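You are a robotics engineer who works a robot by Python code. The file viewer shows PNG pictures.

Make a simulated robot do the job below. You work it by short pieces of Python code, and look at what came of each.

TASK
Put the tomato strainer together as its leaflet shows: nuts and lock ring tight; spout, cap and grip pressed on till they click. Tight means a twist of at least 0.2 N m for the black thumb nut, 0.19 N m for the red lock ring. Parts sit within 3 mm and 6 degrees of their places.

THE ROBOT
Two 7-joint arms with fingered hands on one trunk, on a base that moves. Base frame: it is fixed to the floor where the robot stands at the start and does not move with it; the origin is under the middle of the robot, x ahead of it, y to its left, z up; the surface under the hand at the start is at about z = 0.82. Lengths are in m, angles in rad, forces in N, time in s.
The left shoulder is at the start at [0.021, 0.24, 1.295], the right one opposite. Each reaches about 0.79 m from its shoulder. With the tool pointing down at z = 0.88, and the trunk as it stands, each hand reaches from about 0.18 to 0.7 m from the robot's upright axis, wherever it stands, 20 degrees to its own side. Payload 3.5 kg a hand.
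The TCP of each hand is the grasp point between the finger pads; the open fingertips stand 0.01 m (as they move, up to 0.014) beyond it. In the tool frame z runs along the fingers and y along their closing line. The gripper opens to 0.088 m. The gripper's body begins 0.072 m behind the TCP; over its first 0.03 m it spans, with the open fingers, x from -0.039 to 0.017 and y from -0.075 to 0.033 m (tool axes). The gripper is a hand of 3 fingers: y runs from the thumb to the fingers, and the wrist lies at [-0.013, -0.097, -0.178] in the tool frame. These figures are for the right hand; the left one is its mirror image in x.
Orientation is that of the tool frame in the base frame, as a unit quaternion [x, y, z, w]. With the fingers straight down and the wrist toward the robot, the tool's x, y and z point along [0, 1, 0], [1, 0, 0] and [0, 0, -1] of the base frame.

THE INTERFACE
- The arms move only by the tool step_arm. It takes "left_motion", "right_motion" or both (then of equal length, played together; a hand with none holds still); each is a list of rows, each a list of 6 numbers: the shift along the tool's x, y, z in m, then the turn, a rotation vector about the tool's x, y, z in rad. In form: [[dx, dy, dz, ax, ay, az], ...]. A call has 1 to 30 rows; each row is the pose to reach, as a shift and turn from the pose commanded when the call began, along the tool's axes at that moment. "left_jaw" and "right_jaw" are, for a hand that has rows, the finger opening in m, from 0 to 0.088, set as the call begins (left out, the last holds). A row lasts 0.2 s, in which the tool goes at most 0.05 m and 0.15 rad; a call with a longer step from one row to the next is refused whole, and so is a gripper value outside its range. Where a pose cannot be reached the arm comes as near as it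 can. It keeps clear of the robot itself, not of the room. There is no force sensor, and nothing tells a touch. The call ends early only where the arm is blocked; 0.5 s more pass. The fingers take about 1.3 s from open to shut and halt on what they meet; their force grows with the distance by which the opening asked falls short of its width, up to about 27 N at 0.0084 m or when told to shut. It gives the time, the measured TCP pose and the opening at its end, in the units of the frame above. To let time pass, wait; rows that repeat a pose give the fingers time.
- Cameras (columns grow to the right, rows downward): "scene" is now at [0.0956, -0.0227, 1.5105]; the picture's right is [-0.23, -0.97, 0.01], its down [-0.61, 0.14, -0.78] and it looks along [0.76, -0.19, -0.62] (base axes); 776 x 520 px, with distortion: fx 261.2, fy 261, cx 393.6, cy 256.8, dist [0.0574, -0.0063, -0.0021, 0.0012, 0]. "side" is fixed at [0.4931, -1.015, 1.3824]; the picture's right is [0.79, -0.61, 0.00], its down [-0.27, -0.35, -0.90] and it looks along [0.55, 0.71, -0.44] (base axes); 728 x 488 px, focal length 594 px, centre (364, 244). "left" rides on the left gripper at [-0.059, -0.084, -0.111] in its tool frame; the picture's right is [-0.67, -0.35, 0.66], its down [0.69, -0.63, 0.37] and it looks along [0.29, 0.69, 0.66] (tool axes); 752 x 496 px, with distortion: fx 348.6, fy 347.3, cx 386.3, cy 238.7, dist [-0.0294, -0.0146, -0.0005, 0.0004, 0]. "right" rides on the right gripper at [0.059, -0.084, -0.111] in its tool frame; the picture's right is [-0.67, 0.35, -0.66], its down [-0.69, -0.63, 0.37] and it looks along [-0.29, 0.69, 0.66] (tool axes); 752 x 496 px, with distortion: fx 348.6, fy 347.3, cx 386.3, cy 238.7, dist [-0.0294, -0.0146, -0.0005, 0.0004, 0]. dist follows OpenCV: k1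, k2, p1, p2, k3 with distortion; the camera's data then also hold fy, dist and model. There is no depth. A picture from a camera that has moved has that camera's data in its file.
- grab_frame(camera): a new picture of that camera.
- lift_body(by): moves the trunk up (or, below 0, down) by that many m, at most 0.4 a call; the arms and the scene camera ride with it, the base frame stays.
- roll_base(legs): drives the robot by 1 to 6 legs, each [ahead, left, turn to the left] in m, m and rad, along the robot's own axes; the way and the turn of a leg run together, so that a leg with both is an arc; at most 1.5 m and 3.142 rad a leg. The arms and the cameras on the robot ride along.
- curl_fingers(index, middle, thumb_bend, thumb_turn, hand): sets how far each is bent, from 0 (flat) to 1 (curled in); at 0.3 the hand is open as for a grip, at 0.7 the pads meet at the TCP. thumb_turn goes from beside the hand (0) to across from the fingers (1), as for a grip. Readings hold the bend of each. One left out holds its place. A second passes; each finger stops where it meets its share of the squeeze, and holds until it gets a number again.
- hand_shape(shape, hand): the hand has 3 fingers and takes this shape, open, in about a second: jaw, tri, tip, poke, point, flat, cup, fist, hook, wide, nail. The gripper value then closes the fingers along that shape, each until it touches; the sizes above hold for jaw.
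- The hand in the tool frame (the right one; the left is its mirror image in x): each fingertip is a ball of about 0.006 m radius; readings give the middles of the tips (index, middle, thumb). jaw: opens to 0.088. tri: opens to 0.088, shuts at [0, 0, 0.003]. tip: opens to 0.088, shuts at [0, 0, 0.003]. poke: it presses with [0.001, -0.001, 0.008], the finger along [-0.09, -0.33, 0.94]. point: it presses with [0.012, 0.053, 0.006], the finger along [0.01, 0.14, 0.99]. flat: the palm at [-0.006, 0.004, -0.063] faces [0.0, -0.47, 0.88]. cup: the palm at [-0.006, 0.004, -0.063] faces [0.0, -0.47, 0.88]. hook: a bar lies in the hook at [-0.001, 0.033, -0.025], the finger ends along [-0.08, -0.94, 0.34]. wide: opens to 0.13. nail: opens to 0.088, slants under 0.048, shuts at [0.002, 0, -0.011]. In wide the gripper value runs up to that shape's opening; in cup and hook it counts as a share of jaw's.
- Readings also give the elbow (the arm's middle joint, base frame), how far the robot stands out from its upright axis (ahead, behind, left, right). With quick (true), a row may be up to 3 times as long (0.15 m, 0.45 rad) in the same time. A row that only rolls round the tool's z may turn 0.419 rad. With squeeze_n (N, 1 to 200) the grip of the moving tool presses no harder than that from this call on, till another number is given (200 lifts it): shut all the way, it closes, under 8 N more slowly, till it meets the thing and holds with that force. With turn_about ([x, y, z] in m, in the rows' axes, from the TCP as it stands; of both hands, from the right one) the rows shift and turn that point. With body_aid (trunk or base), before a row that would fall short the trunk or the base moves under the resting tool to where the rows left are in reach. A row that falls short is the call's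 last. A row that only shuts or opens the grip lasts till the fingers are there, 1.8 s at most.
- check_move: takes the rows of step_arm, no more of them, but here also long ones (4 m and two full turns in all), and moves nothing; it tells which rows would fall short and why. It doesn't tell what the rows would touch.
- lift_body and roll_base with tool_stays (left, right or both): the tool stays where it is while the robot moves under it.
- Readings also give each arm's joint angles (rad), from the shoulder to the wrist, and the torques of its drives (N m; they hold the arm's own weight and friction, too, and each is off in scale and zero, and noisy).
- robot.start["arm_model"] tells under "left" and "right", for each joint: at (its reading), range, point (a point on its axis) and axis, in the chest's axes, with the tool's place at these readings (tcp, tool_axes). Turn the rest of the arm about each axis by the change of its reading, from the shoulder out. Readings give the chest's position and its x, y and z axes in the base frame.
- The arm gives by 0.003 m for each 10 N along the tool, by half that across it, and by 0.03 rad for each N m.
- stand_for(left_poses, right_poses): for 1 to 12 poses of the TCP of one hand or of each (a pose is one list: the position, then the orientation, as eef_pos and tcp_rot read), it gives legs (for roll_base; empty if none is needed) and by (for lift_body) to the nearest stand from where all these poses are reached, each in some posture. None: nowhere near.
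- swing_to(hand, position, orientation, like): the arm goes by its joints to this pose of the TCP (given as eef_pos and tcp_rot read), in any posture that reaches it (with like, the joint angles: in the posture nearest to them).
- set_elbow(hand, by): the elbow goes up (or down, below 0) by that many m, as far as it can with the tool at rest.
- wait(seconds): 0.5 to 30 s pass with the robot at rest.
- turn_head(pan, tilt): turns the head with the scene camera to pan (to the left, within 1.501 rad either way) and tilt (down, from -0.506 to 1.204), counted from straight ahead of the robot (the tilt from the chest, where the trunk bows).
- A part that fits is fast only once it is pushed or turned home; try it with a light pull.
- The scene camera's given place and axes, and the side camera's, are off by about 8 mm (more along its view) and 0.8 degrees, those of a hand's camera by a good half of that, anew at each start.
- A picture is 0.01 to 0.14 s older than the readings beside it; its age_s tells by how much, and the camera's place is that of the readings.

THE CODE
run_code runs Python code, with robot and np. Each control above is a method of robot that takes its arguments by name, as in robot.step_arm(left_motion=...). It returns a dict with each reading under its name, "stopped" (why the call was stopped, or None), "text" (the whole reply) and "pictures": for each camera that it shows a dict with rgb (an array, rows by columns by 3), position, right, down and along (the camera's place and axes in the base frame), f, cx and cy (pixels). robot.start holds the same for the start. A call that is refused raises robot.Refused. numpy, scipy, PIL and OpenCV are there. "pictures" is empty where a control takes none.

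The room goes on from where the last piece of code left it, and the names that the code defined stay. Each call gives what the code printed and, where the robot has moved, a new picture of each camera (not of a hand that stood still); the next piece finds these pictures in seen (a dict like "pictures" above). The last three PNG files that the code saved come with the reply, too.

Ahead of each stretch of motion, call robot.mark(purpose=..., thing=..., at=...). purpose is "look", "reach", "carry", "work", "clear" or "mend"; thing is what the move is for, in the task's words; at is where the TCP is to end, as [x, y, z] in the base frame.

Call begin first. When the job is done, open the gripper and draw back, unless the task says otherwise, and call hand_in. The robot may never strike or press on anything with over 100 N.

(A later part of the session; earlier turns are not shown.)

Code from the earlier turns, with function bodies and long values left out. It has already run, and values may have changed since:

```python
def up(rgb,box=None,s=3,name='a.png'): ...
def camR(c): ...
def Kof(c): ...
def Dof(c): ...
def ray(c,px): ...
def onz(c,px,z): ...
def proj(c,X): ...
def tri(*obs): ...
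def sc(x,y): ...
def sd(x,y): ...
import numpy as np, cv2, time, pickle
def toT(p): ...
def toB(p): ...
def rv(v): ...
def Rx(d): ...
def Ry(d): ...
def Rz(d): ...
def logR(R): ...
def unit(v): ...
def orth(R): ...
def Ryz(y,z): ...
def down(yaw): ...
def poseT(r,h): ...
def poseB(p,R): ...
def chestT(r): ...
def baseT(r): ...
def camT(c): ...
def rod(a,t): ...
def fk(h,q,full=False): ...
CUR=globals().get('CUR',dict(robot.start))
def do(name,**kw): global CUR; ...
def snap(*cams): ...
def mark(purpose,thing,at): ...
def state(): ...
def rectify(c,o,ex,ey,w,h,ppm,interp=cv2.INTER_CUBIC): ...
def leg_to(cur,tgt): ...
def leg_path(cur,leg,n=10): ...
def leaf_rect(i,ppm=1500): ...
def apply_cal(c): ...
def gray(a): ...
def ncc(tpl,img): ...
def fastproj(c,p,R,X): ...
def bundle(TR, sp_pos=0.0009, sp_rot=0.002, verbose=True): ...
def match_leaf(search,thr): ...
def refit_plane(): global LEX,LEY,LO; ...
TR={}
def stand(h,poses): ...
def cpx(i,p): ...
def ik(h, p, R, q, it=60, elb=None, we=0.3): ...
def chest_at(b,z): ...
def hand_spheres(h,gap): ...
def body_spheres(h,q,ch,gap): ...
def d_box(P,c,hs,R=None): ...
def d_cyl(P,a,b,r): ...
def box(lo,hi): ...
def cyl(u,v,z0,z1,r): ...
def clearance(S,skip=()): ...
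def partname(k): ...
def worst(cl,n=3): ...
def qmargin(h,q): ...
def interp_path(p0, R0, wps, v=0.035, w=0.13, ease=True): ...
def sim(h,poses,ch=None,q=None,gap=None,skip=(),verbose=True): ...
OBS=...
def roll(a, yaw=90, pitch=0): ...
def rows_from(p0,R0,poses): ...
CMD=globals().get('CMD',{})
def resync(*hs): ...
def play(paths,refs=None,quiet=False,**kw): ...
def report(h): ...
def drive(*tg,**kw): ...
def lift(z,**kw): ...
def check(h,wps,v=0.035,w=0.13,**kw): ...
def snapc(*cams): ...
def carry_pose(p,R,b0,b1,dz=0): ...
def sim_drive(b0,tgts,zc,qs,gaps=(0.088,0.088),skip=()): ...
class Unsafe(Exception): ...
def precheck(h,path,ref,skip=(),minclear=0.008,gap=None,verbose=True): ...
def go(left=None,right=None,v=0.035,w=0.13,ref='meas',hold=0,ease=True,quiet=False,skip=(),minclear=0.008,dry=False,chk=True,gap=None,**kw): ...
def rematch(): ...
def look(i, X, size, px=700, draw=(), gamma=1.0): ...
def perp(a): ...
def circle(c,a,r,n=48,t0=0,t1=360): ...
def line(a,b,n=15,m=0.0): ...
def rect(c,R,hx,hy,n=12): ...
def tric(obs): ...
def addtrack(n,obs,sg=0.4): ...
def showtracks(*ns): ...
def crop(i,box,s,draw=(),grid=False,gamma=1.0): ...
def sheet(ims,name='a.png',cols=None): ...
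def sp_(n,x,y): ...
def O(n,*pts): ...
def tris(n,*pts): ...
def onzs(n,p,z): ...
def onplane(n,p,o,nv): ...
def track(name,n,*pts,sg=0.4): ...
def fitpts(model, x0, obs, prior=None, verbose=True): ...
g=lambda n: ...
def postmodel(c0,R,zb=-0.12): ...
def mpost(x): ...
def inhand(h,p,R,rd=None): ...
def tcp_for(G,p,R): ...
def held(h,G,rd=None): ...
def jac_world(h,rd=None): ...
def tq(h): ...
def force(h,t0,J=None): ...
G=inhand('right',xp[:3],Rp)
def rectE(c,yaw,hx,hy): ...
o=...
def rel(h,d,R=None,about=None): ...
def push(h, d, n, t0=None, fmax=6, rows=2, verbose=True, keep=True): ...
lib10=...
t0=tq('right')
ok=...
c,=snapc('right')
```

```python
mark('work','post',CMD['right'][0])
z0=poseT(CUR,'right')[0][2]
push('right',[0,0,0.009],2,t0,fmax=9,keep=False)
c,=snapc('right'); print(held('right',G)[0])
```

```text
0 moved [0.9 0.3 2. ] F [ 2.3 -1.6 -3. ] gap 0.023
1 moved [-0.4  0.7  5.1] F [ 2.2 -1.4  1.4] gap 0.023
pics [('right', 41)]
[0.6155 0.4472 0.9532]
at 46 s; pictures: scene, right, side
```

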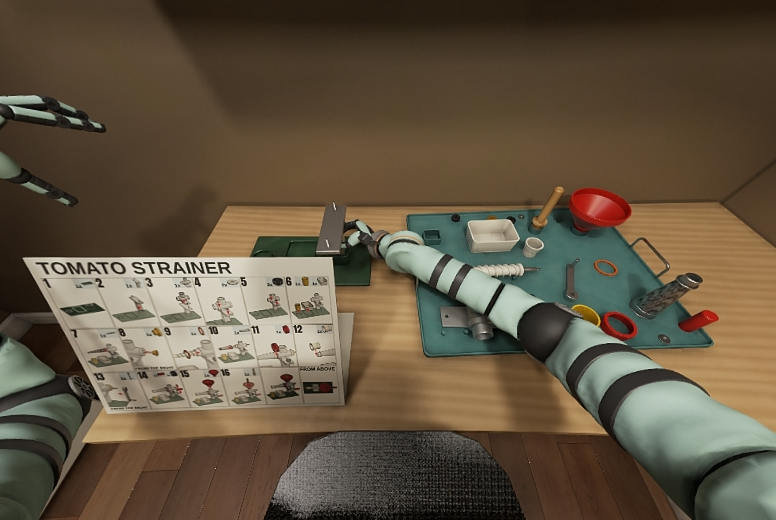

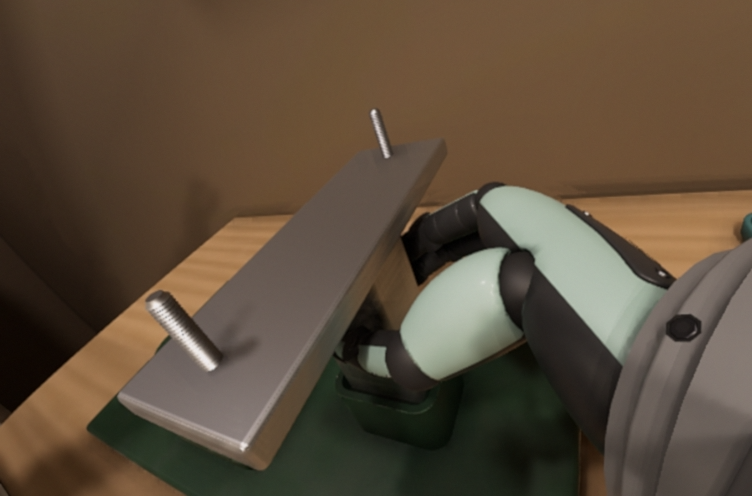

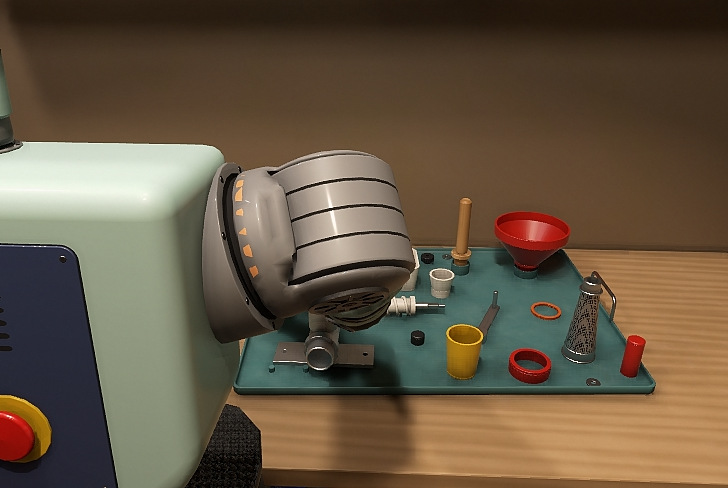

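```python
go(right=[rel('right',[0,0,-0.0045])],ref='cmd',chk=False,v=0.003); print(force('right',t0))
mark('clear','post',CMD['right'][0]-CMD['right'][1][:,2]*0.07)
go(right=[CMD['right']],ref='cmd',chk=False,right_jaw=0.06,quiet=True)
c0,=snapc('right')
OBS['postP']=box([0.59,0.37,0.942],[0.642,0.524,0.975]); OBS['postS']=box([0.595,0.431,0.83],[0.637,0.463,0.942])
p,R=CMD['right']
go(right=[(p-R[:,2]*0.075,R)],ref='cmd',v=0.03,skip=('postS',),minclear=0.002)
c,c2,c3=snapc('right','left','scene')
sheet([look(c0,[0.616,0.447,0.94],0.22,650,gamma=0.6),look(c,[0.616,0.447,0.94],0.22,650,gamma=0.6),look(c2,[0.616,0.447,0.94],0.22,650,gamma=0.6)])
sheet([look(i,[0.9445,0.272,0.87],0.2,600,gamma=0.6) for i in(19,c3,1)],'b.png')
```

```text
right t 46.7 [0.6172 0.4447 0.9036] dp [ 0.5 -1.  -0.8] dr [-2.  2.  7.] gap 0.023 elb [1.    0.158 1.005] q [ 0.95  0.22 -0.93  1.14  0.78 -0.33  1.45] chz 1.194
[ 3.2223 -1.5363 -3.6165]
pics [('right', 42)]
right n 4 err 0.0000 margin j2 0.65 | q [ 0.93  0.44 -0.93  1.37  0.9  -0.4   1.48] elb [1.063 0.158 1.021] | postP/finger 5 bodyN/fore 30 socket/finger 35 handleL/wrist 45
right t 49.3 [0.6854 0.446  0.9335] dp [ 1.5  0.3 -4.2] dr [-1.  1.  6.] gap 0.0605 elb [1.066 0.158 1.023] q [ 0.92  0.44 -0.93  1.37  0.91 -0.39  1.47] chz 1.193
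pics [('right', 43), ('left', 44), ('scene', 45)]
at 49 s; pictures: scene, right, side, a.png, b.png
```

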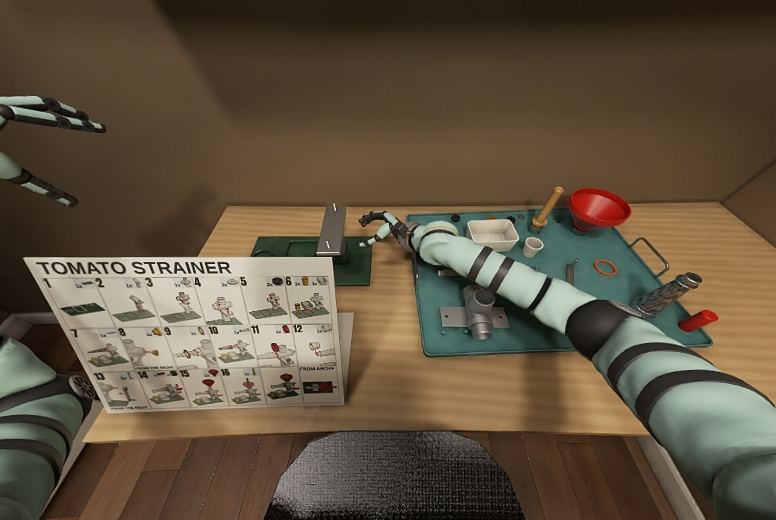

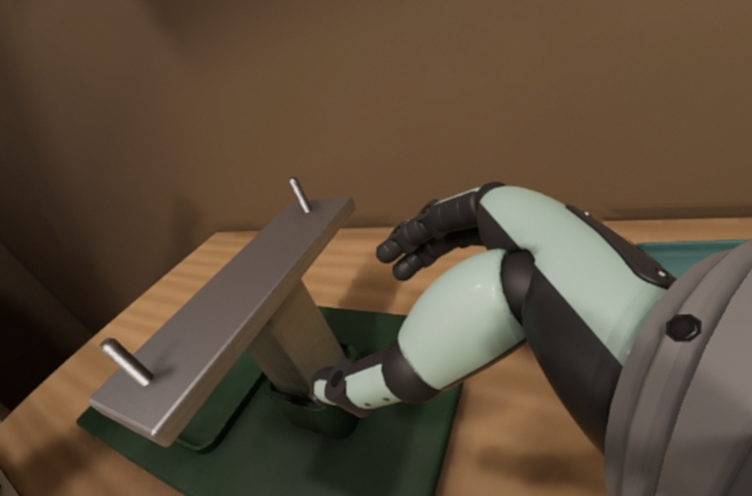

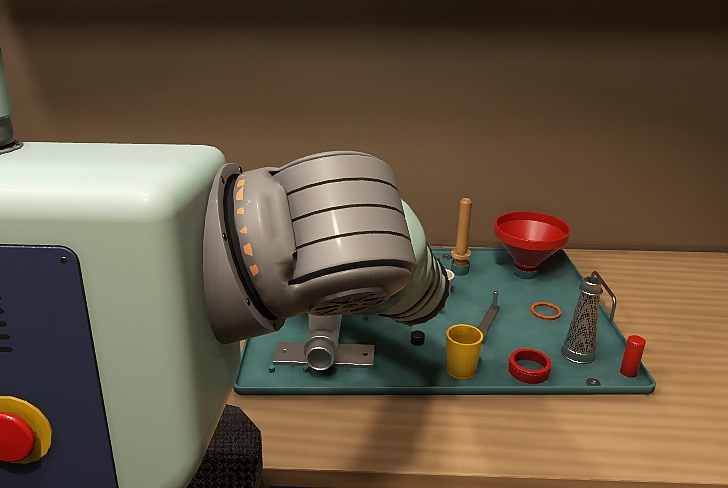

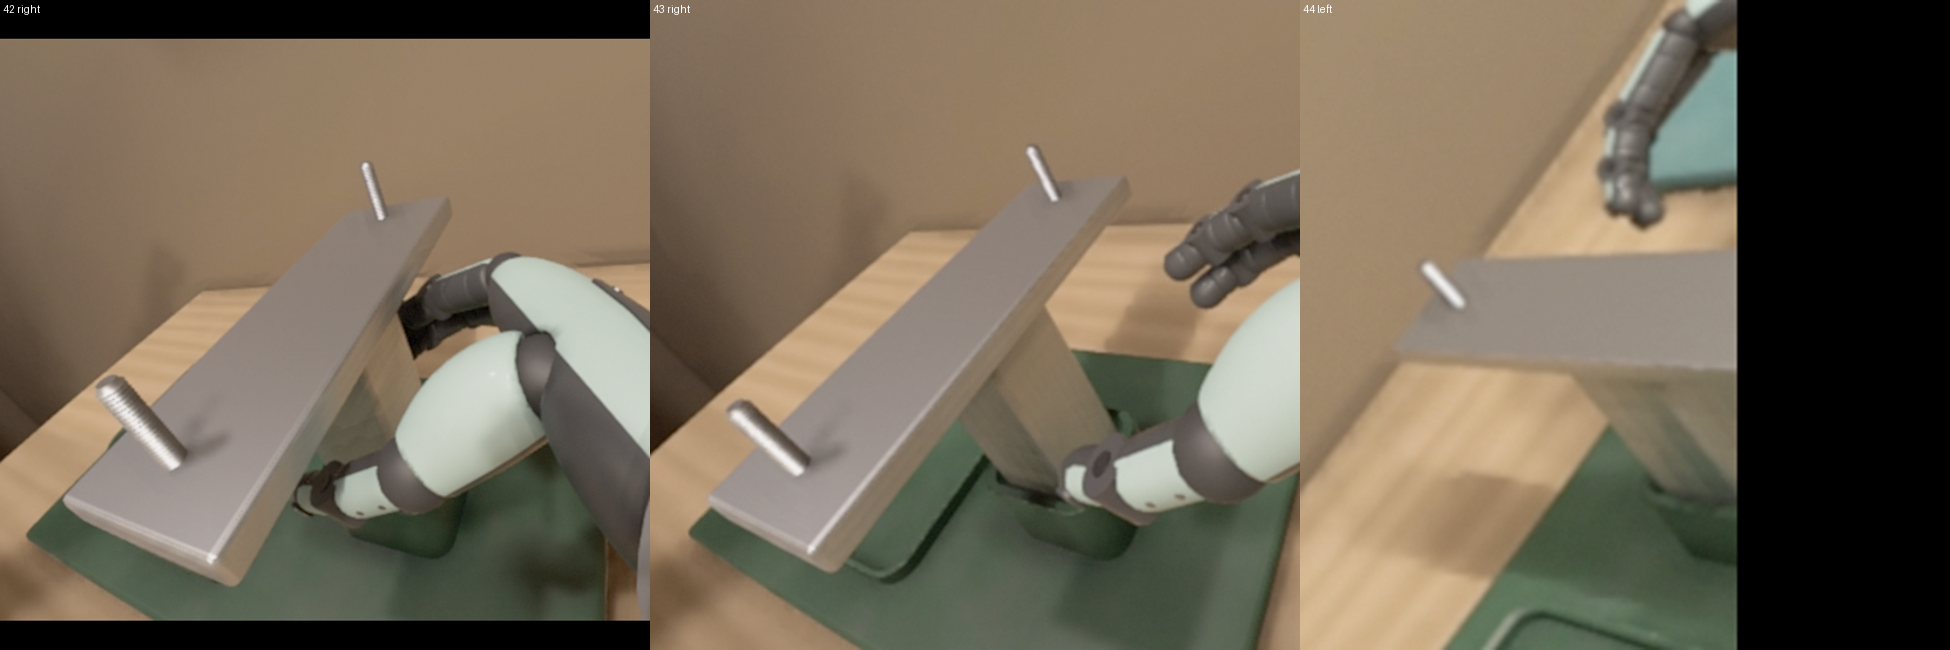

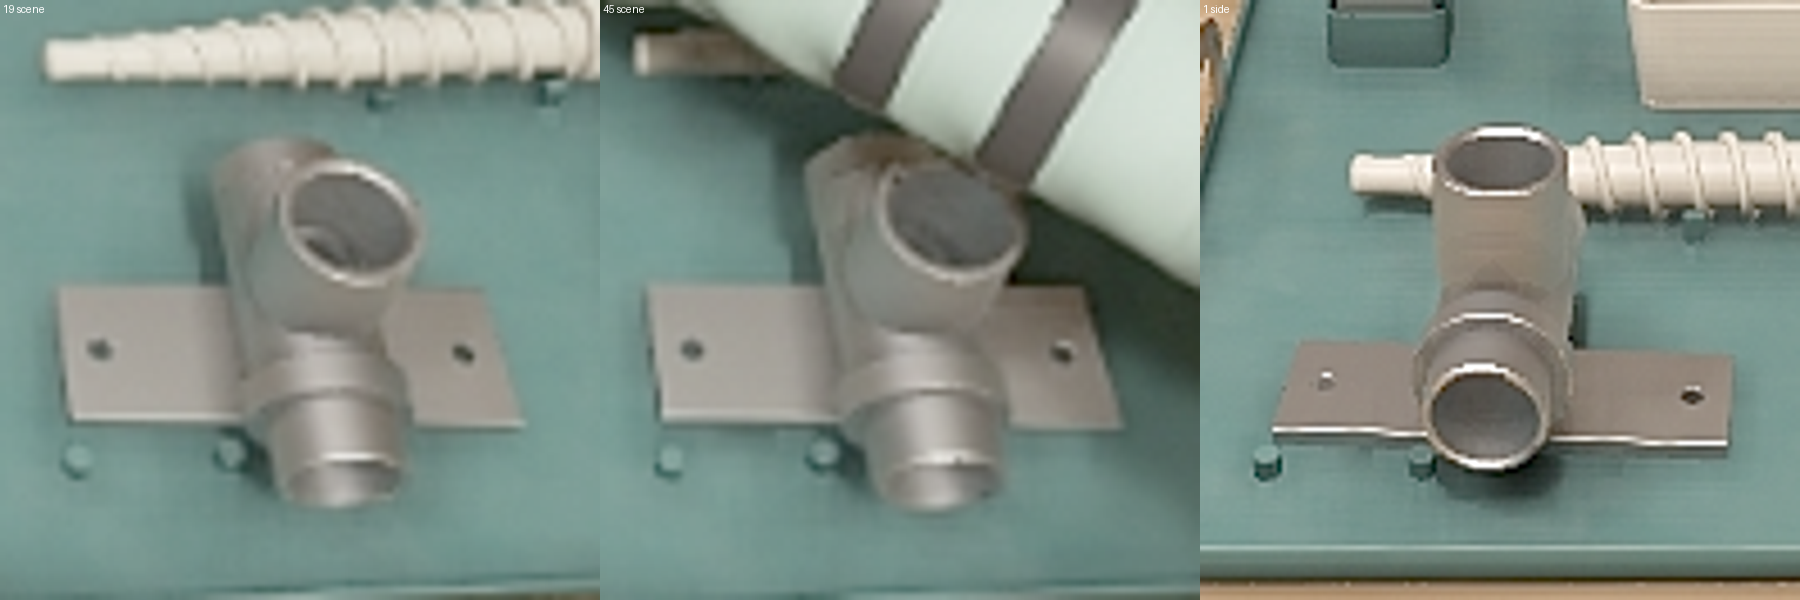

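```python
obs=list(zip(['studF','studN','plFR','plNL','plNR','studF','studN','plFR','plNL','plNR','studF','plFL'],O('a',(366,165),(108,385),(447,198),(65,498),(213,558),(1031,148),(738,408),(1125,178),(710,499),(812,550),(1426,265),(1397,350))))
xp=fitpts(mpost,[0.616,0.447,0.95,0,0,0],obs); POST=(xp[:3].copy(),rv(xp[3:])); print(mpost(xp))
hL=tris('b',(99,350),(692,350),(1326,382)); hR=tris('b',(463,354),(1061,352),(1692,396)); nk=tris('b',(352,220),(952,217),(1501,160)); mo=tris('b',(341,481),(939,484),(1488,416))
print(hL,hR,nk,mo, np.linalg.norm(hL[0]-hR[0]),(hL[0]+hR[0])/2)
b2=[0.68,-0.133,90]; ch=chest_at(b2,1.295); b0=baseT(CUR)
ch0=chest_at(b0,1.295)
pR,RR=poseT(CUR,'right'); pL,RL=poseT(CUR,'left')
pRn,RRn=carry_pose(np.array([0.945,0.275,0.99]),down(178),b2,b0); pLn,RLn=carry_pose(np.array([0.42,0.42,1.10]),roll(35,70),b2,b0)
qR=sim('right',[(pR+[0,0,0.1],RR)]+interp_path(pR+[0,0,0.1],RR,[(pRn,RRn)]),ch0)[0]
qL=sim('left',[(pL+[0,0,0.1],RL)]+interp_path(pL+[0,0,0.1],RL,[(pLn,RLn)]),ch0)[0]
sim_drive(b0,[b2],1.295,(qL,qR))
q=sim('right',interp_path([0.945,0.275,0.99],down(178),[([0.945,0.275,0.905],down(178))]),ch,qR,skip=('body',))[0]
q=sim('right',interp_path([0.945,0.275,0.905],down(178),[([0.93,0.29,1.0],down(178)),([0.7,0.43,1.08],down(100)),([0.616,0.447,1.07],down(90)),([0.616,0.447,1.03],down(90))]),ch,q,skip=('body',))[0]
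```

```text
fit [ 0.6163  0.4464  0.9504 -0.0067 -0.0139  0.012 ] sd [0.18 0.1  0.13 1.59 4.58 1.56] res [-0.6  0.7 -2.2 -0.1  1.2 -1.5 -1.9  0.3  0.   0.8  0.9  1.5  0.7  0.2  0.3 -0.3  0.9 -1.1  1.9 -1.3 -0.9  0.7 -1.2  0. ]
{'studF': array([0.6153, 0.5088, 0.9737]), 'studN': array([0.6168, 0.3843, 0.9747]), 'plFR': array([0.6415, 0.523 , 0.9507]), 'plNR': array([0.6426, 0.37  , 0.9514]), 'plNL': array([0.5919, 0.3693, 0.9508]), 'plFL': array([0.5907, 0.5238, 0.9497])}
(array([0.8831, 0.2738, 0.8333]), [0.2, 0.4, 0.7]) (array([1.0071, 0.2724, 0.8331]), [0.1, 0.1, 0.3]) (array([0.9456, 0.2727, 0.9236]), [0.2, 0.2, 0.1]) (array([0.9447, 0.2145, 0.8653]), [0.4, 0.6, 1.3]) 0.1239752455481087 [0.9451 0.2731 0.8332]
right n 16 err 0.0000 margin j3 0.04 | q [ 1.8   1.1  -2.53  1.71 -0.04  0.67  0.85] elb [1.181 0.124 1.401] | postP/finger 60 bodyN/finger 63 postS/finger 92 bodyT/finger 97
left n 10 err 0.0000 margin j4 0.47 | q [ 0.74  0.41  0.32  1.31  1.68 -2.07  0.62] elb [0.422 0.116 1.115] | leaflet/fore 37 postP/finger 133 postS/finger 164 wall/finger 189
drive left leaflet/fore 37 postP/finger 133 postS/finger 164 wall/finger 189
drive right bodyN/finger 60 bodyT/finger 90 cup/thumb 104 cap/thumb 145
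right n 4 err 0.0000 margin j3 0.05 | q [ 1.54  0.98 -2.43  1.54  0.09  0.63  0.69] elb [1.091 0.149 1.332] | tray/finger 72 table/finger 76 auger/finger 98 cap/thumb 114
right n 18 err 0.0000 margin j3 0.02 | q [ 2.01 -0.04 -2.52  1.01  2.14 -0.58  1.58] elb [0.771 0.165 1.376] | postP/finger 45 postS/finger 81 tray/finger 88 table/finger 92
at 49 s; pictures: none, as the robot has not moved
```

```python
lib11=r'''
WR={'right':np.array([-0.0127,-0.0969,-0.1779]),'left':np.array([0.0127,-0.0969,-0.1779])}
def elbow_at(h,pc,Rc,sw):
    # wished elbow (chest frame) at swivel sw deg: 0 = down, 90 = outward, 180 = up
    s=np.array([0.043,0.24 if h=='left' else -0.24,0.002]); w=pc+Rc@WR[h]; d=np.linalg.norm(w-s); u=(w-s)/d
    a=(0.3026**2-0.287**2+d*d)/(2*d); r=np.sqrt(max(0.3026**2-a*a,1e-4))
    dn=unit(np.array([0,0,-1.])+u*u[2]); ou=np.cross(u,dn)*(1 if h=='left' else -1)
    return s+a*u+r*(np.cos(np.radians(sw))*dn+np.sin(np.radians(sw))*ou)
def swivel(h,q):
    p,R,pts,_=fk(h,q,True); sws=np.arange(-180,180,3); return sws[np.argmin([np.linalg.norm(elbow_at(h,p,R,s)-pts[3]) for s in sws])]
def posture(h,p,R,ch,sw,branch=-1,q0=None):
    c,C=ch; pc=C.T@(np.array(p)-c); Rc=C.T@R; e=elbow_at(h,pc,Rc,sw); best=None
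    seeds=[] if q0 is None else [q0]
    seeds+=[[0.8,0.3+sw/150,-sw/100,1.3,a,branch*1.6,b] for a,b in((1,1),(-1,0),(0,-1.5),(2,-1),(-1.5,2))]
    for s in seeds:
        q,err=ik(h,pc,Rc,s,it=50,elb=e); de=np.linalg.norm(fk(h,q,True)[2][3]-e)
        sc_=err*100+de+(0.5 if q[5]*branch<0 else 0)
        if best is None or sc_<best[0]: best=(sc_,q,err)
        if sc_<0.02: break
    return best[1],best[2]
def survey(h,p,R,ch=None,gap=0.06,skip=(),sws=(10,40,70,100),branch=-1):
    ch=ch or chestT(CUR); out={}
    for sw in sws:
        q,err=posture(h,p,R,ch,sw,branch); m=qmargin(h,q); out[sw]=q
        print(' sw',sw,'->',swivel(h,q),'err %.3f'%err,'q',np.round(q,2),'m j%d %.2f'%(m.argmin()+1,m.min()),worst(clearance(body_spheres(h,q,ch,gap),skip)))
    return out
def sim_swing(h,q1,ch=None,q0=None,gap=None,skip=()):
    ch=ch or chestT(CUR); q0=np.array(CUR[h+'_joint angles']) if q0 is None else q0; gap=CUR[h+'_finger_gap'] if gap is None else gap; W={}; P=[]
    for t in np.linspace(0,1,25):
        q=q0*(1-t)+q1*t; P.append(ch[0]+ch[1]@fk(h,q)[0])
        for k,v in clearance(body_spheres(h,q,ch,gap),skip).items():
            if k not in W or v[0]<W[k][0]: W[k]=v
    print('swing',h,worst(W,4),'mid',P[12]); return min(v[0] for v in W.values())
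def swing(h,p,R,q,minclear=0.02,skip=()):
    if sim_swing(h,q,skip=skip)<minclear: raise Unsafe('swing')
    b=poseB(p,R); r=do('swing_to',hand=h,position=b[:3],orientation=b[3:],like=[float(x) for x in q]); CMD[h]=(np.array(p,float),R); report(h); return r
'''
open('lib11.py','w').write(lib11); exec(lib11)
q=np.array(CUR['right_joint angles']); print(swivel('right',q))
Q=survey('right',pRn,RRn,ch0)
qs=sim('right',[(pR+[0,0,0.1],RR)],ch0)[0]
for sw in(10,40,70):
    sim_swing('right',Q[sw],ch0,qs)
    q=sim('right',interp_path([0.945,0.275,0.99],down(178),[([0.945,0.275,0.905],down(178))]),ch,Q[sw],skip=('body',))[0]
    q=sim('right',interp_path([0.945,0.275,0.905],down(178),[([0.93,0.29,1.0],down(178)),([0.7,0.43,1.08],down(100)),([0.616,0.447,1.07],down(90)),([0.616,0.447,1.03],down(90))]),ch,q,skip=('body',))[0]
```

```text
63
 sw 10 -> 12 err 0.000 q [ 0.4   0.3   0.27  1.7   2.25 -2.84  0.  ] m j6 0.02 bodyN/finger 64 bodyT/finger 98 cup/thumb 110
 sw 40 -> 39 err 0.000 q [ 0.37  0.66 -0.08  1.7   2.06 -2.1  -0.4 ] m j6 0.76 bodyN/finger 64 bodyT/finger 98 cup/thumb 110
 sw 70 -> 69 err 0.000 q [ 0.48  1.03 -0.5   1.71  2.14 -1.55 -0.63] m j5 0.73 bodyN/finger 64 bodyT/finger 98 cup/thumb 110
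 sw 100 -> 99 err 0.000 q [ 0.87  1.29 -1.15  1.72  2.34 -1.08 -0.93] m j5 0.52 bodyN/finger 64 bodyT/finger 98 cup/thumb 110
right n 1 err 0.0000 margin j2 0.82 | q [ 0.99  0.42 -1.09  1.2   1.08 -0.24  1.36] elb [1.056 0.155 1.153] | postP/finger 60 postS/finger 92 leaflet/cam 127 bodyN/fore 147
swing right postP/finger 59 bodyN/finger 64 postS/finger 86 bodyT/finger 98 mid [0.7847 0.3444 1.0228]
right n 4 err 0.0000 margin j6 0.02 | q [ 0.42 -0.    0.56  1.53  1.76 -2.84 -0.45] elb [0.924 0.029 1.027] | tray/finger 72 table/finger 76 auger/finger 98 cap/thumb 114
right n 18 err 0.0000 margin j2 0.02 | q [ 0.98 -0.38 -0.01  1.    0.05 -1.59  0.97] elb [0.769 0.108 1.141] | postP/finger 46 leaflet/fore 49 postS/finger 81 tray/finger 88
swing right bodyN/thumb 53 postP/finger 60 bodyT/thumb 82 postS/finger 92 mid [0.8301 0.3729 0.9841]
right n 4 err 0.0000 margin j6 0.77 | q [ 0.3   0.5  -0.03  1.52  1.83 -2.04 -0.66] elb [ 1.056 -0.001  1.049] | tray/finger 72 table/finger 76 auger/finger 98 cap/thumb 114
right n 18 err 0.0000 margin j2 0.31 | q [ 1.06 -0.09 -0.52  1.01  0.57 -1.67  1.31] elb [0.827 0.149 1.155] | postP/finger 46 leaflet/fore 63 postS/finger 81 tray/finger 88
swing right bodyN/thumb 46 postP/finger 60 bodyT/thumb 66 postS/finger 92 mid [0.8701 0.386  0.9694]
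right n 4 err 0.0000 margin j5 0.75 | q [ 0.41  0.88 -0.52  1.53  1.99 -1.48 -0.82] elb [1.133 0.014 1.121] | tray/finger 72 table/finger 76 auger/finger 98 cap/thumb 114
right n 18 err 0.0000 margin j2 0.50 | q [ 1.23  0.1  -0.96  1.02  0.94 -1.57  1.54] elb [0.86 0.18 1.2 ] | postP/finger 46 postS/finger 81 leaflet/fore 86 tray/finger 88
at 49 s; pictures: none, as the robot has not moved
```

```python
mark('reach','housing',[0.9455,0.273,0.907])
lift(1.295); drive(b2)
pt=np.array([0.9455,0.273,0.985]); Rb=down(179.3)
q,err=posture('right',pt,Rb,chestT(CUR),52); print(q,err)
swing('right',pt,Rb,q)
c,c3=snapc('right','scene')
BD=dict(hL=hL[0],hR=hR[0],nk=nk[0],mo=mo[0])
sheet([crop(c,(100,150,600,496),3,[np.array(list(BD.values()))],gamma=0.7)])
```

```text
base [ 0.6789 -0.1275 90.1349]
[ 0.3702  0.8119 -0.2186  1.6788  2.0893 -1.8824 -0.5409] 2.3379321555732635e-16
swing right postP/finger 24 bodyN/thumb 45 postS/finger 56 bodyT/thumb 77 mid [0.772  0.3739 0.9777]
right t 55.5 [0.9448 0.2724 0.9851] dp [-0.7 -0.6  0.1] dr [-4. -3. -3.] gap 0.0602 elb [1.127 0.014 1.115] q [ 0.38  0.82 -0.24  1.7   2.08 -1.86 -0.52] chz 1.296
pics [('right', 46), ('scene', 47)]
at 55 s; pictures: scene, right, left, side, a.png
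```

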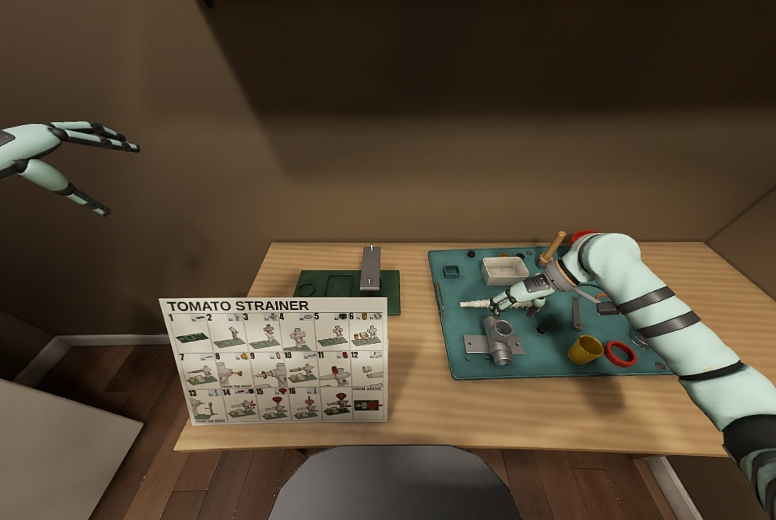

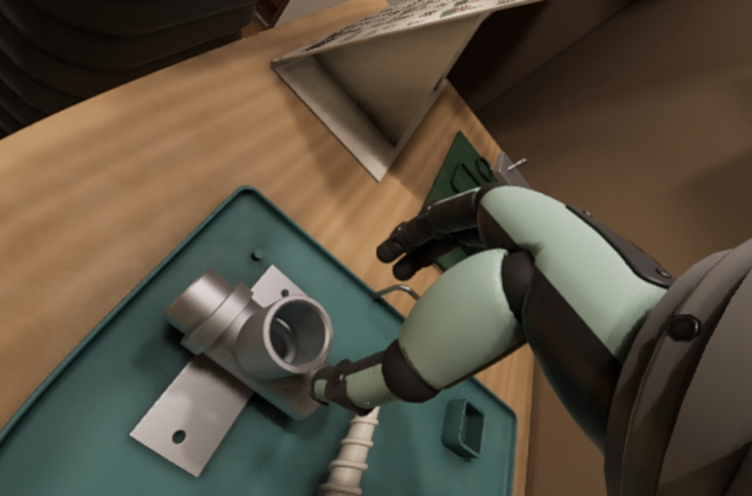

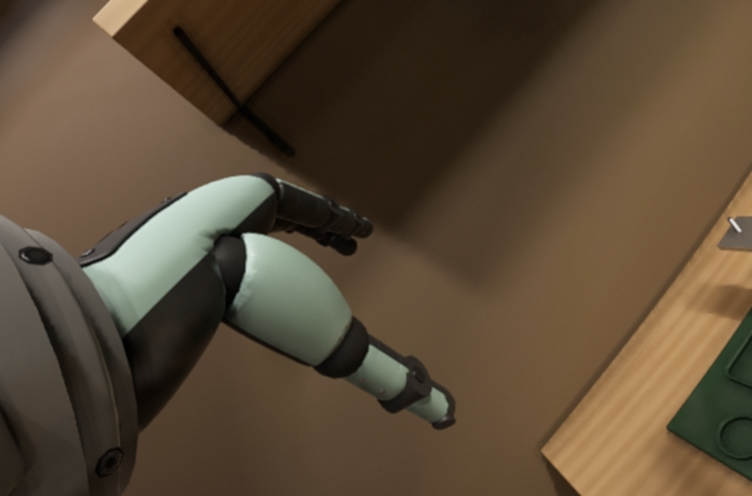

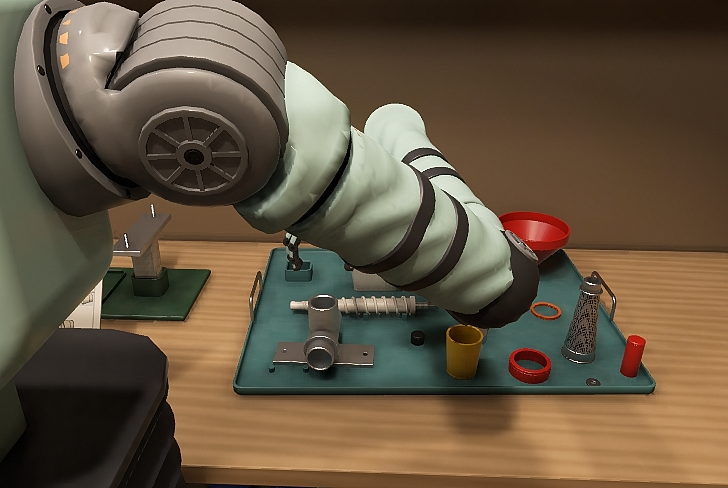

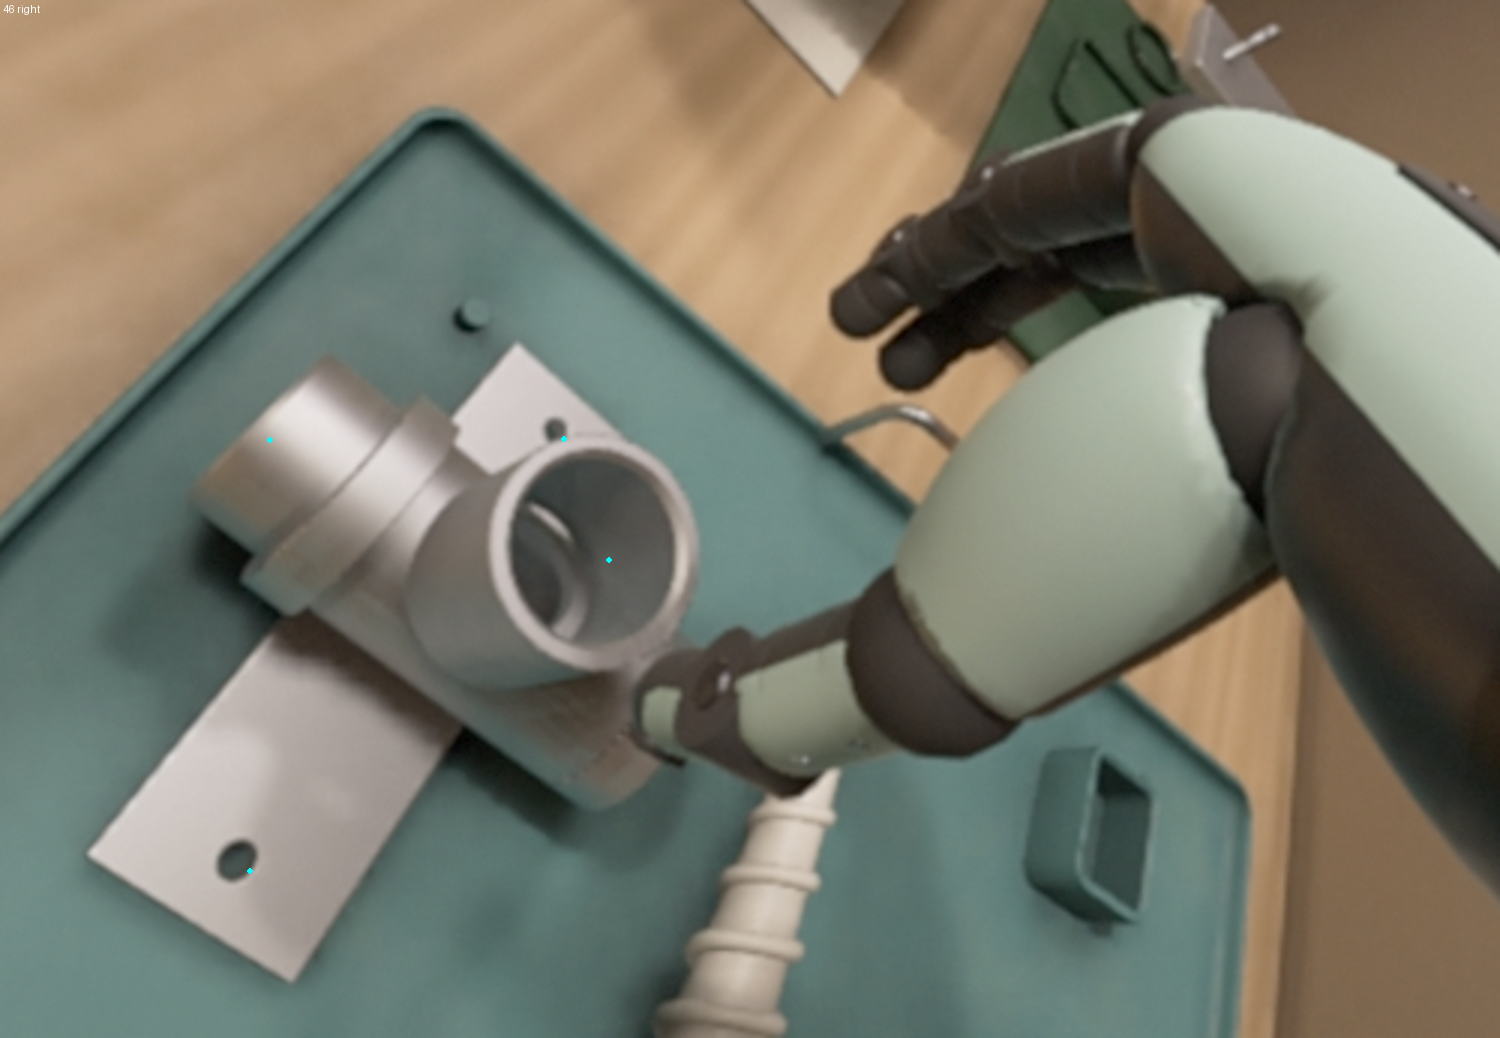

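```python
s_,=snapc('side')
track('hL','b',(99,350),(692,350),(1326,382)); track('hR','b',(463,354),(1061,352),(1692,396)); track('nk','b',(352,220),(952,217),(1501,160))
track('hL','a',(555,430)); track('hR','a',(237,860)); track('nk','a',(594,550))
PP=np.array(list(mpost(xp).values()))
ids=[0,1,3,4,5,7,8,9,10,11,12,13,14,15,16,17,18,19,45,47]; rematch()
bundle(TR,0.0005,0.001,verbose=2); showtracks('hL','hR','nk')
sheet([look(i,[0.616,0.447,0.95],0.2,600,[PP],gamma=0.7) for i in(46,47,s_)],'b.png')
```

```text
pics [('side', 48)]
scene [-1.7 -5.8 -1.5 -1.   5.3 -1.3] +- [0.3 0.5 0.6 0.5 0.5 0.6]
side [ 5.7  1.4  3.9 -2.7 -4.9 -6.3] +- [2.2 1.6 1.1 1.6 2.2 0.9]
left [ 3.  -0.2 -9.2  0.1  4.7  2.1] +- [0.5 0.5 0.5 1.1 0.8 0.7]
right [ 2.5 -4.  -6.   6.4  6.1 -8.2] +- [0.4 0.4 0.4 0.7 0.6 0.6]
0 scene 108 med 0.07 max 0.6 [-0.2 -0.3  0.5  0.5  1.   0.2]
1 side 30 med 0.19 max 0.9 [ 0.  0.  0. -0. -0. -0.]
2 left 4 med 0.55 max 0.8 [-0.2 -0.1 -0.   0.3 -0.3 -0.3]
3 right 78 med 0.07 max 1.0 [-0.8 -0.7  0.   0.4  0.8  0.9]
4 scene 84 med 0.07 max 0.4 [ 0.3 -0.9  0.3  0.7  0.5 -0.4]
5 scene 48 med 0.08 max 0.5 [-0.2  0.1  0.  -0.2 -0.5 -0.1]
7 right 39 med 0.06 max 0.9 [-0.1 -0.4  0.1 -0.  -0.4 -0.9]
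8 scene 139 med 0.07 max 0.6 [-0.3  0.1 -0.2 -0.2 -0.1 -0.4]
9 left 71 med 0.07 max 0.2 [ 0.4 -0.2 -0.1 -0.4  0.   1.4]
10 right 68 med 0.05 max 1.1 [ 0.2  0.1 -0.6  0.6  0.2 -1.2]
11 scene 133 med 0.06 max 1.3 [ 0.3 -0.1  0.9 -0.7 -0.1  0.1]
12 left 39 med 0.07 max 0.6 [-0.3 -0.9  0.2  0.7 -0.1  0. ]
13 right 39 med 0.07 max 0.4 [ 0.1 -0.6  0.3  0.5 -0.4 -0.2]
14 left 51 med 0.05 max 0.2 [-0.2  0.4 -0.1 -0.2 -0.2 -0.9]
15 right 55 med 0.04 max 0.7 [ 0.3  0.8 -0.1 -0.3 -0.2  0.7]
16 right 124 med 0.07 max 0.8 [-0.3 -0.3 -0.2  0.6 -0.5  1.6]
17 left 35 med 0.09 max 0.3 [ 0.3  0.8 -0.1 -0.4  0.7 -0.2]
18 scene 117 med 0.07 max 0.3 [-0.1  0.1 -0.4 -0.6  0.2 -0. ]
19 scene 134 med 0.06 max 0.9 [-0.6  0.9 -0.8 -0.2 -0.7  0.4]
21 right 12 med 0.46 max 1.3 [-0.7  1.  -0.1 -1.3 -0.5 -0.6]
23 right 11 med 1.03 max 2.5 [ 0.1  0.   0.4 -0.3  0.1  0.2]
24 right 6 med 0.36 max 3.3 [ 0.3 -0.4 -0.1  0.3  0.1 -0.1]
45 scene 118 med 0.06 max 0.4 [ 0.4  0.2 -0.3  0.4 -0.1  0.2]
46 right 3 med 0.14 max 0.2 [ 0.9  0.3  0.2 -0.3  0.8 -0.4]
47 scene 118 med 0.05 max 0.3 [ 0.4 -0.1 -0.1  0.2 -0.1  0.1]
hL [0.8834 0.2719 0.8346] [0.5 0.6 1.1] {19: 0.4, 45: 0.2, 1: 0.5, 46: 0.1}
hR [1.0068 0.2704 0.8342] [0.5 0.6 1.1] {19: 0.1, 45: 0.4, 1: 0.2, 46: 0.1}
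nk [0.9459 0.2709 0.9238] [0.5 0.6 0.9] {19: 0.5, 45: 0.3, 1: 0.3, 46: 0.2}
at 55 s; pictures: b.png
```

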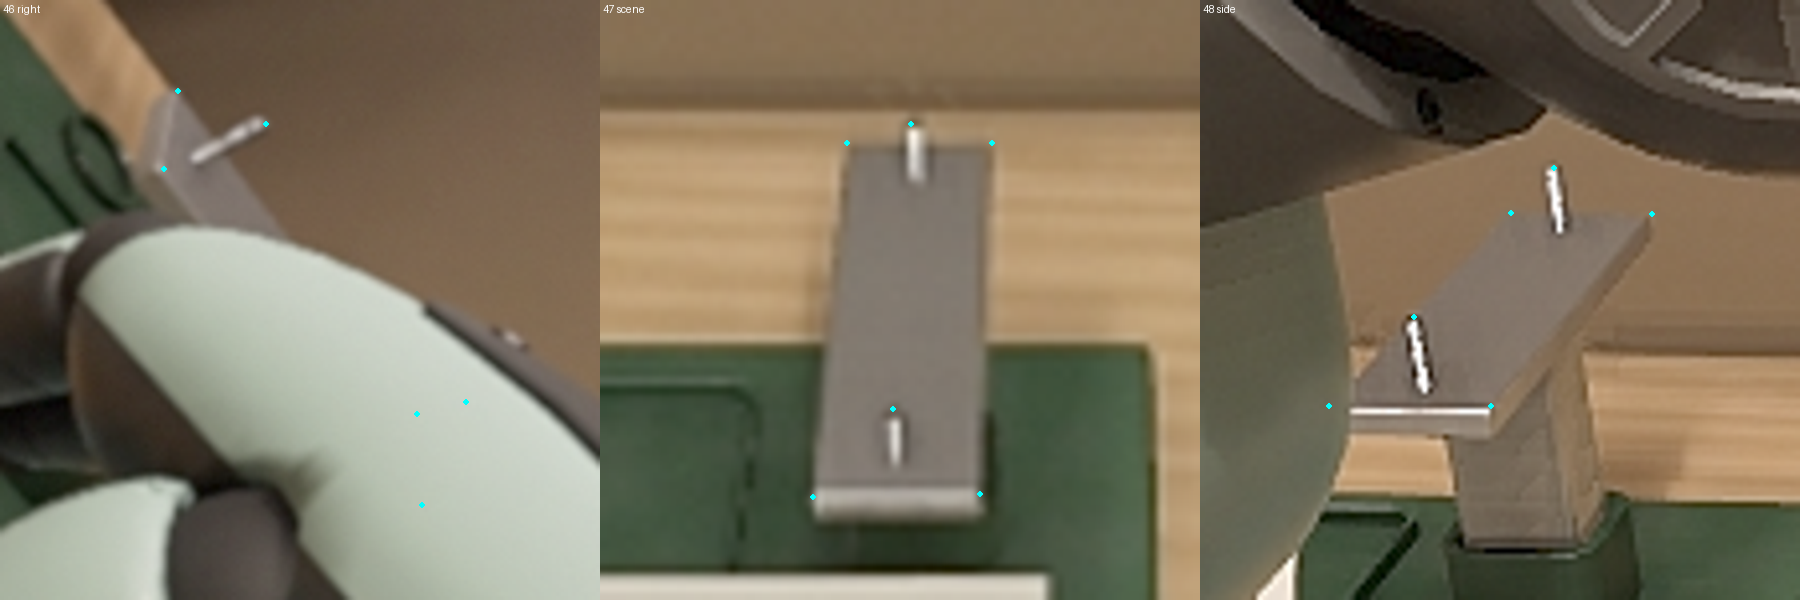

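```python
d=g('hR')-g('hL'); byaw=np.degrees(np.arctan2(d[1],d[0])); print(byaw)
BC=(g('hL')+g('hR'))/2; BC[:2]=(BC[:2]+g('nk')[:2])/2
Rb=down(180+byaw); pg=np.array([BC[0],BC[1],0.908])+Rb[:,0]*0.0015
go(right=[(pg+[0,0,0.03],Rb),(pg,Rb)],v=0.02,skip=('body',),right_jaw=0.068)
c1,=snapc('right')
go(right=[CMD['right']],ref='cmd',chk=False,right_jaw=0.0); print(CUR['right_fingertips'])
c2,=snapc('right')
pts=np.array([g('hL'),g('hR'),g('nk')])
sheet([crop(c,(60,130,500,496),2.1,[pts],gamma=0.7) for c in(c1,c2)])
```

```text
-0.6734744404512298
right n 5 err 0.0000 margin j5 0.80 | q [ 0.31  0.68 -0.23  1.54  1.91 -1.8  -0.73] elb [ 1.096 -0.001  1.078] | tray/finger 75 table/finger 79 auger/finger 104 cap/thumb 114
right t 56.9 [0.9465 0.2691 0.9076] dp [ 1.  -0.4 -0.4] dr [1. 2. 3.] gap 0.0678 elb [ 1.099 -0.005  1.079] q [ 0.3   0.68 -0.23  1.55  1.92 -1.8  -0.74] chz 1.297
pics [('right', 49)]
right t 59.0 [0.9463 0.2689 0.9078] dp [ 0.9 -0.6 -0.2] dr [1. 2. 1.] gap 0.0322 elb [ 1.096 -0.     1.078] q [ 0.3   0.68 -0.23  1.55  1.92 -1.8  -0.74] chz 1.297
[[0.0057, 0.023, 0.0027], [-0.0098, 0.0238, 0.0033], [0.0007, -0.0238, 0.0024]]
pics [('right', 50)]
at 59 s; pictures: scene, right, side, a.png
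```

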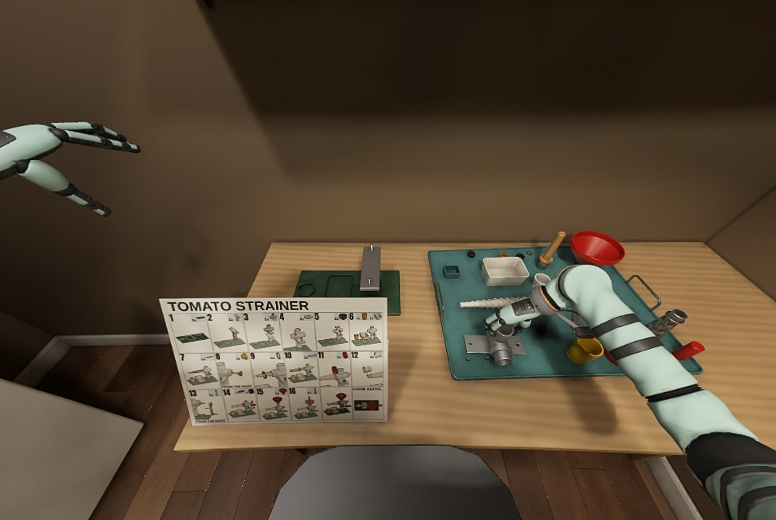

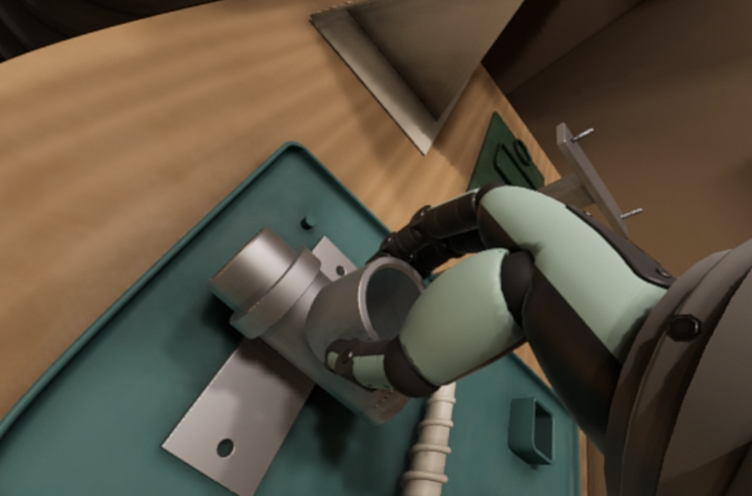

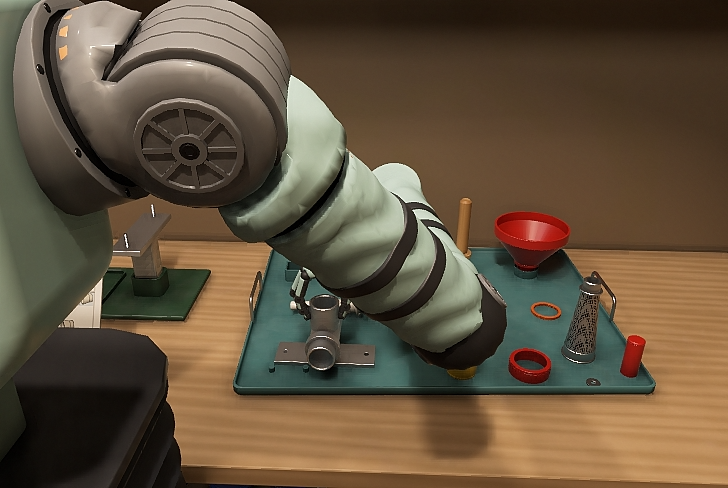

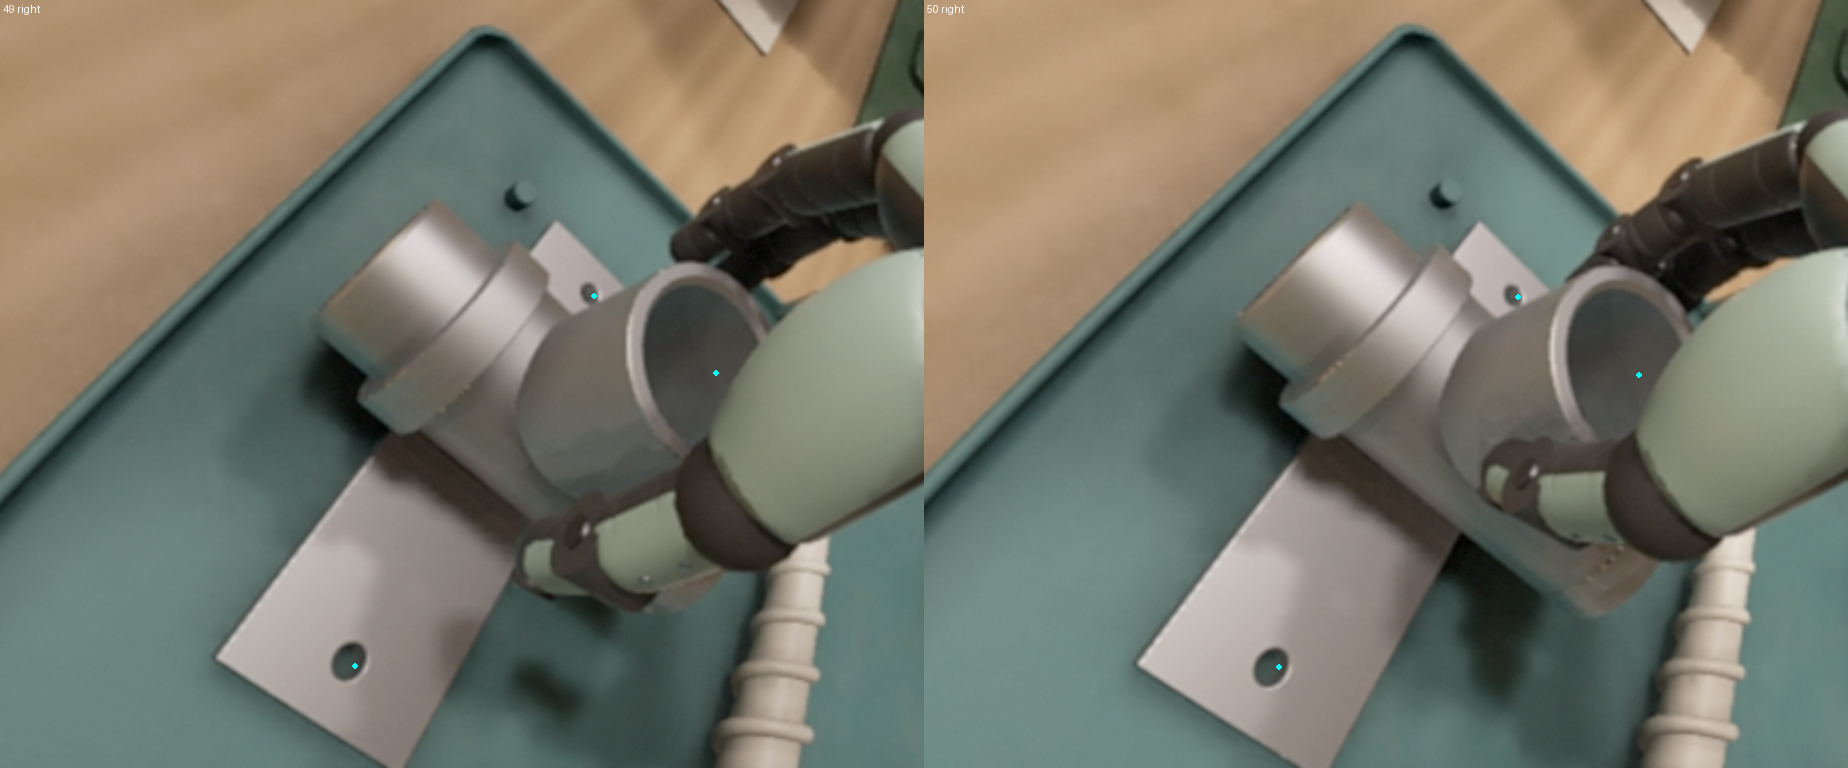

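```python
track('hL','a',(589,293)); track('hR','a',(349,662)); 
bundle(TR,0.0005,0.001,verbose=False); showtracks('hL','hR','nk')
d=g('hR')-g('hL'); byaw=np.degrees(np.arctan2(d[1],d[0])); BC=(g('hL')+g('hR'))/2
RB0=Rz(byaw+90)   # housing frame: x toward the rear end, y along the flange
G=inhand('right',BC,RB0); print(G[0], np.linalg.norm(d))
mark('carry','housing',[0.616,0.447,1.033])
p,R=CMD['right']; pt,Rt=tcp_for(G,[0.616,0.4465,0.997],Rz(0.7))
go(right=[(p+[0,0,0.03],R),(np.array([0.90,0.31,1.03]),down(165)),(np.array([0.70,0.43,1.085]),down(102)),(pt+[0,0,0.008],Rt),(pt,Rt)],left=[(np.array([0.42,0.42,1.10]),roll(35,70))],v=0.03,w=0.11,skip=('body',),hold=1)
OBS.pop('bodyN');OBS.pop('bodyT'); print(CUR['right_fingertips'])
c,c2,c3,c4=snapc('right','left','scene','side')
HB=dict(hF=np.array([0,0.0619,0]),hN=np.array([0,-0.0619,0]))
X,R=held('right',G); dr=[np.array([X+R@v for v in HB.values()]),PP[:2]]
sheet([crop(c,(60,130,500,496),2.1,dr,gamma=0.7),look(c2,[0.616,0.447,0.99],0.2,900,dr,gamma=0.7)])
sheet([look(i,[0.616,0.447,0.99],0.2,600,dr,gamma=0.7) for i in(c3,c4,49)],'b.png')
```

```text
hL [0.8836 0.2712 0.8345] [0.5 0.5 1. ] {19: 0.5, 45: 0.3, 1: 0.5, 46: 0.1, 49: 0.3}
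hR [1.0069 0.2699 0.8342] [0.4 0.5 1.1] {19: 0.2, 45: 0.4, 1: 0.2, 46: 0.0, 49: 0.1}
nk [0.946  0.2705 0.9238] [0.4 0.5 0.9] {19: 0.6, 45: 0.3, 1: 0.3, 46: 0.3}
[-0.0016  0.001   0.0735] 0.12330127221291094
left n 20 err 0.0000 margin j4 0.49 | q [ 0.75  0.91 -0.4   1.32  2.03 -1.37  0.45] elb [0.233 0.089 1.188] | leaflet/fore 82 postP/finger 187 wall/finger 190 postS/finger 213
right n 20 err 0.0000 margin j2 0.42 | q [ 1.16  0.02 -0.68  1.09  0.82 -1.76  1.44] elb [0.846 0.171 1.186] | postP/finger 86 tray/finger 89 table/finger 93 leaflet/fore 100
left t 64.0 [0.4184 0.4188 1.1012] dp [-1.6 -1.2  1.2] dr [1. 0. 1.] gap 0.0876 elb [0.23  0.086 1.19 ] q [ 0.74  0.93 -0.4   1.35  2.04 -1.36  0.46] chz 1.297
right t 64.0 [0.6134 0.4484 1.0711] dp [-0.9  3.   0.6] dr [ 1. -2.  2.] gap 0.0296 elb [0.854 0.18  1.194] q [ 1.2   0.07 -0.76  1.1   0.9  -1.75  1.5 ] chz 1.297
[[0.0062, 0.0193, 0.0024], [-0.0095, 0.025, 0.0036], [-0.0004, -0.0237, 0.0026]]
pics [('right', 51), ('left', 52), ('scene', 53), ('side', 54)]
at 64 s; pictures: scene, right, left, side, a.png, b.png
```

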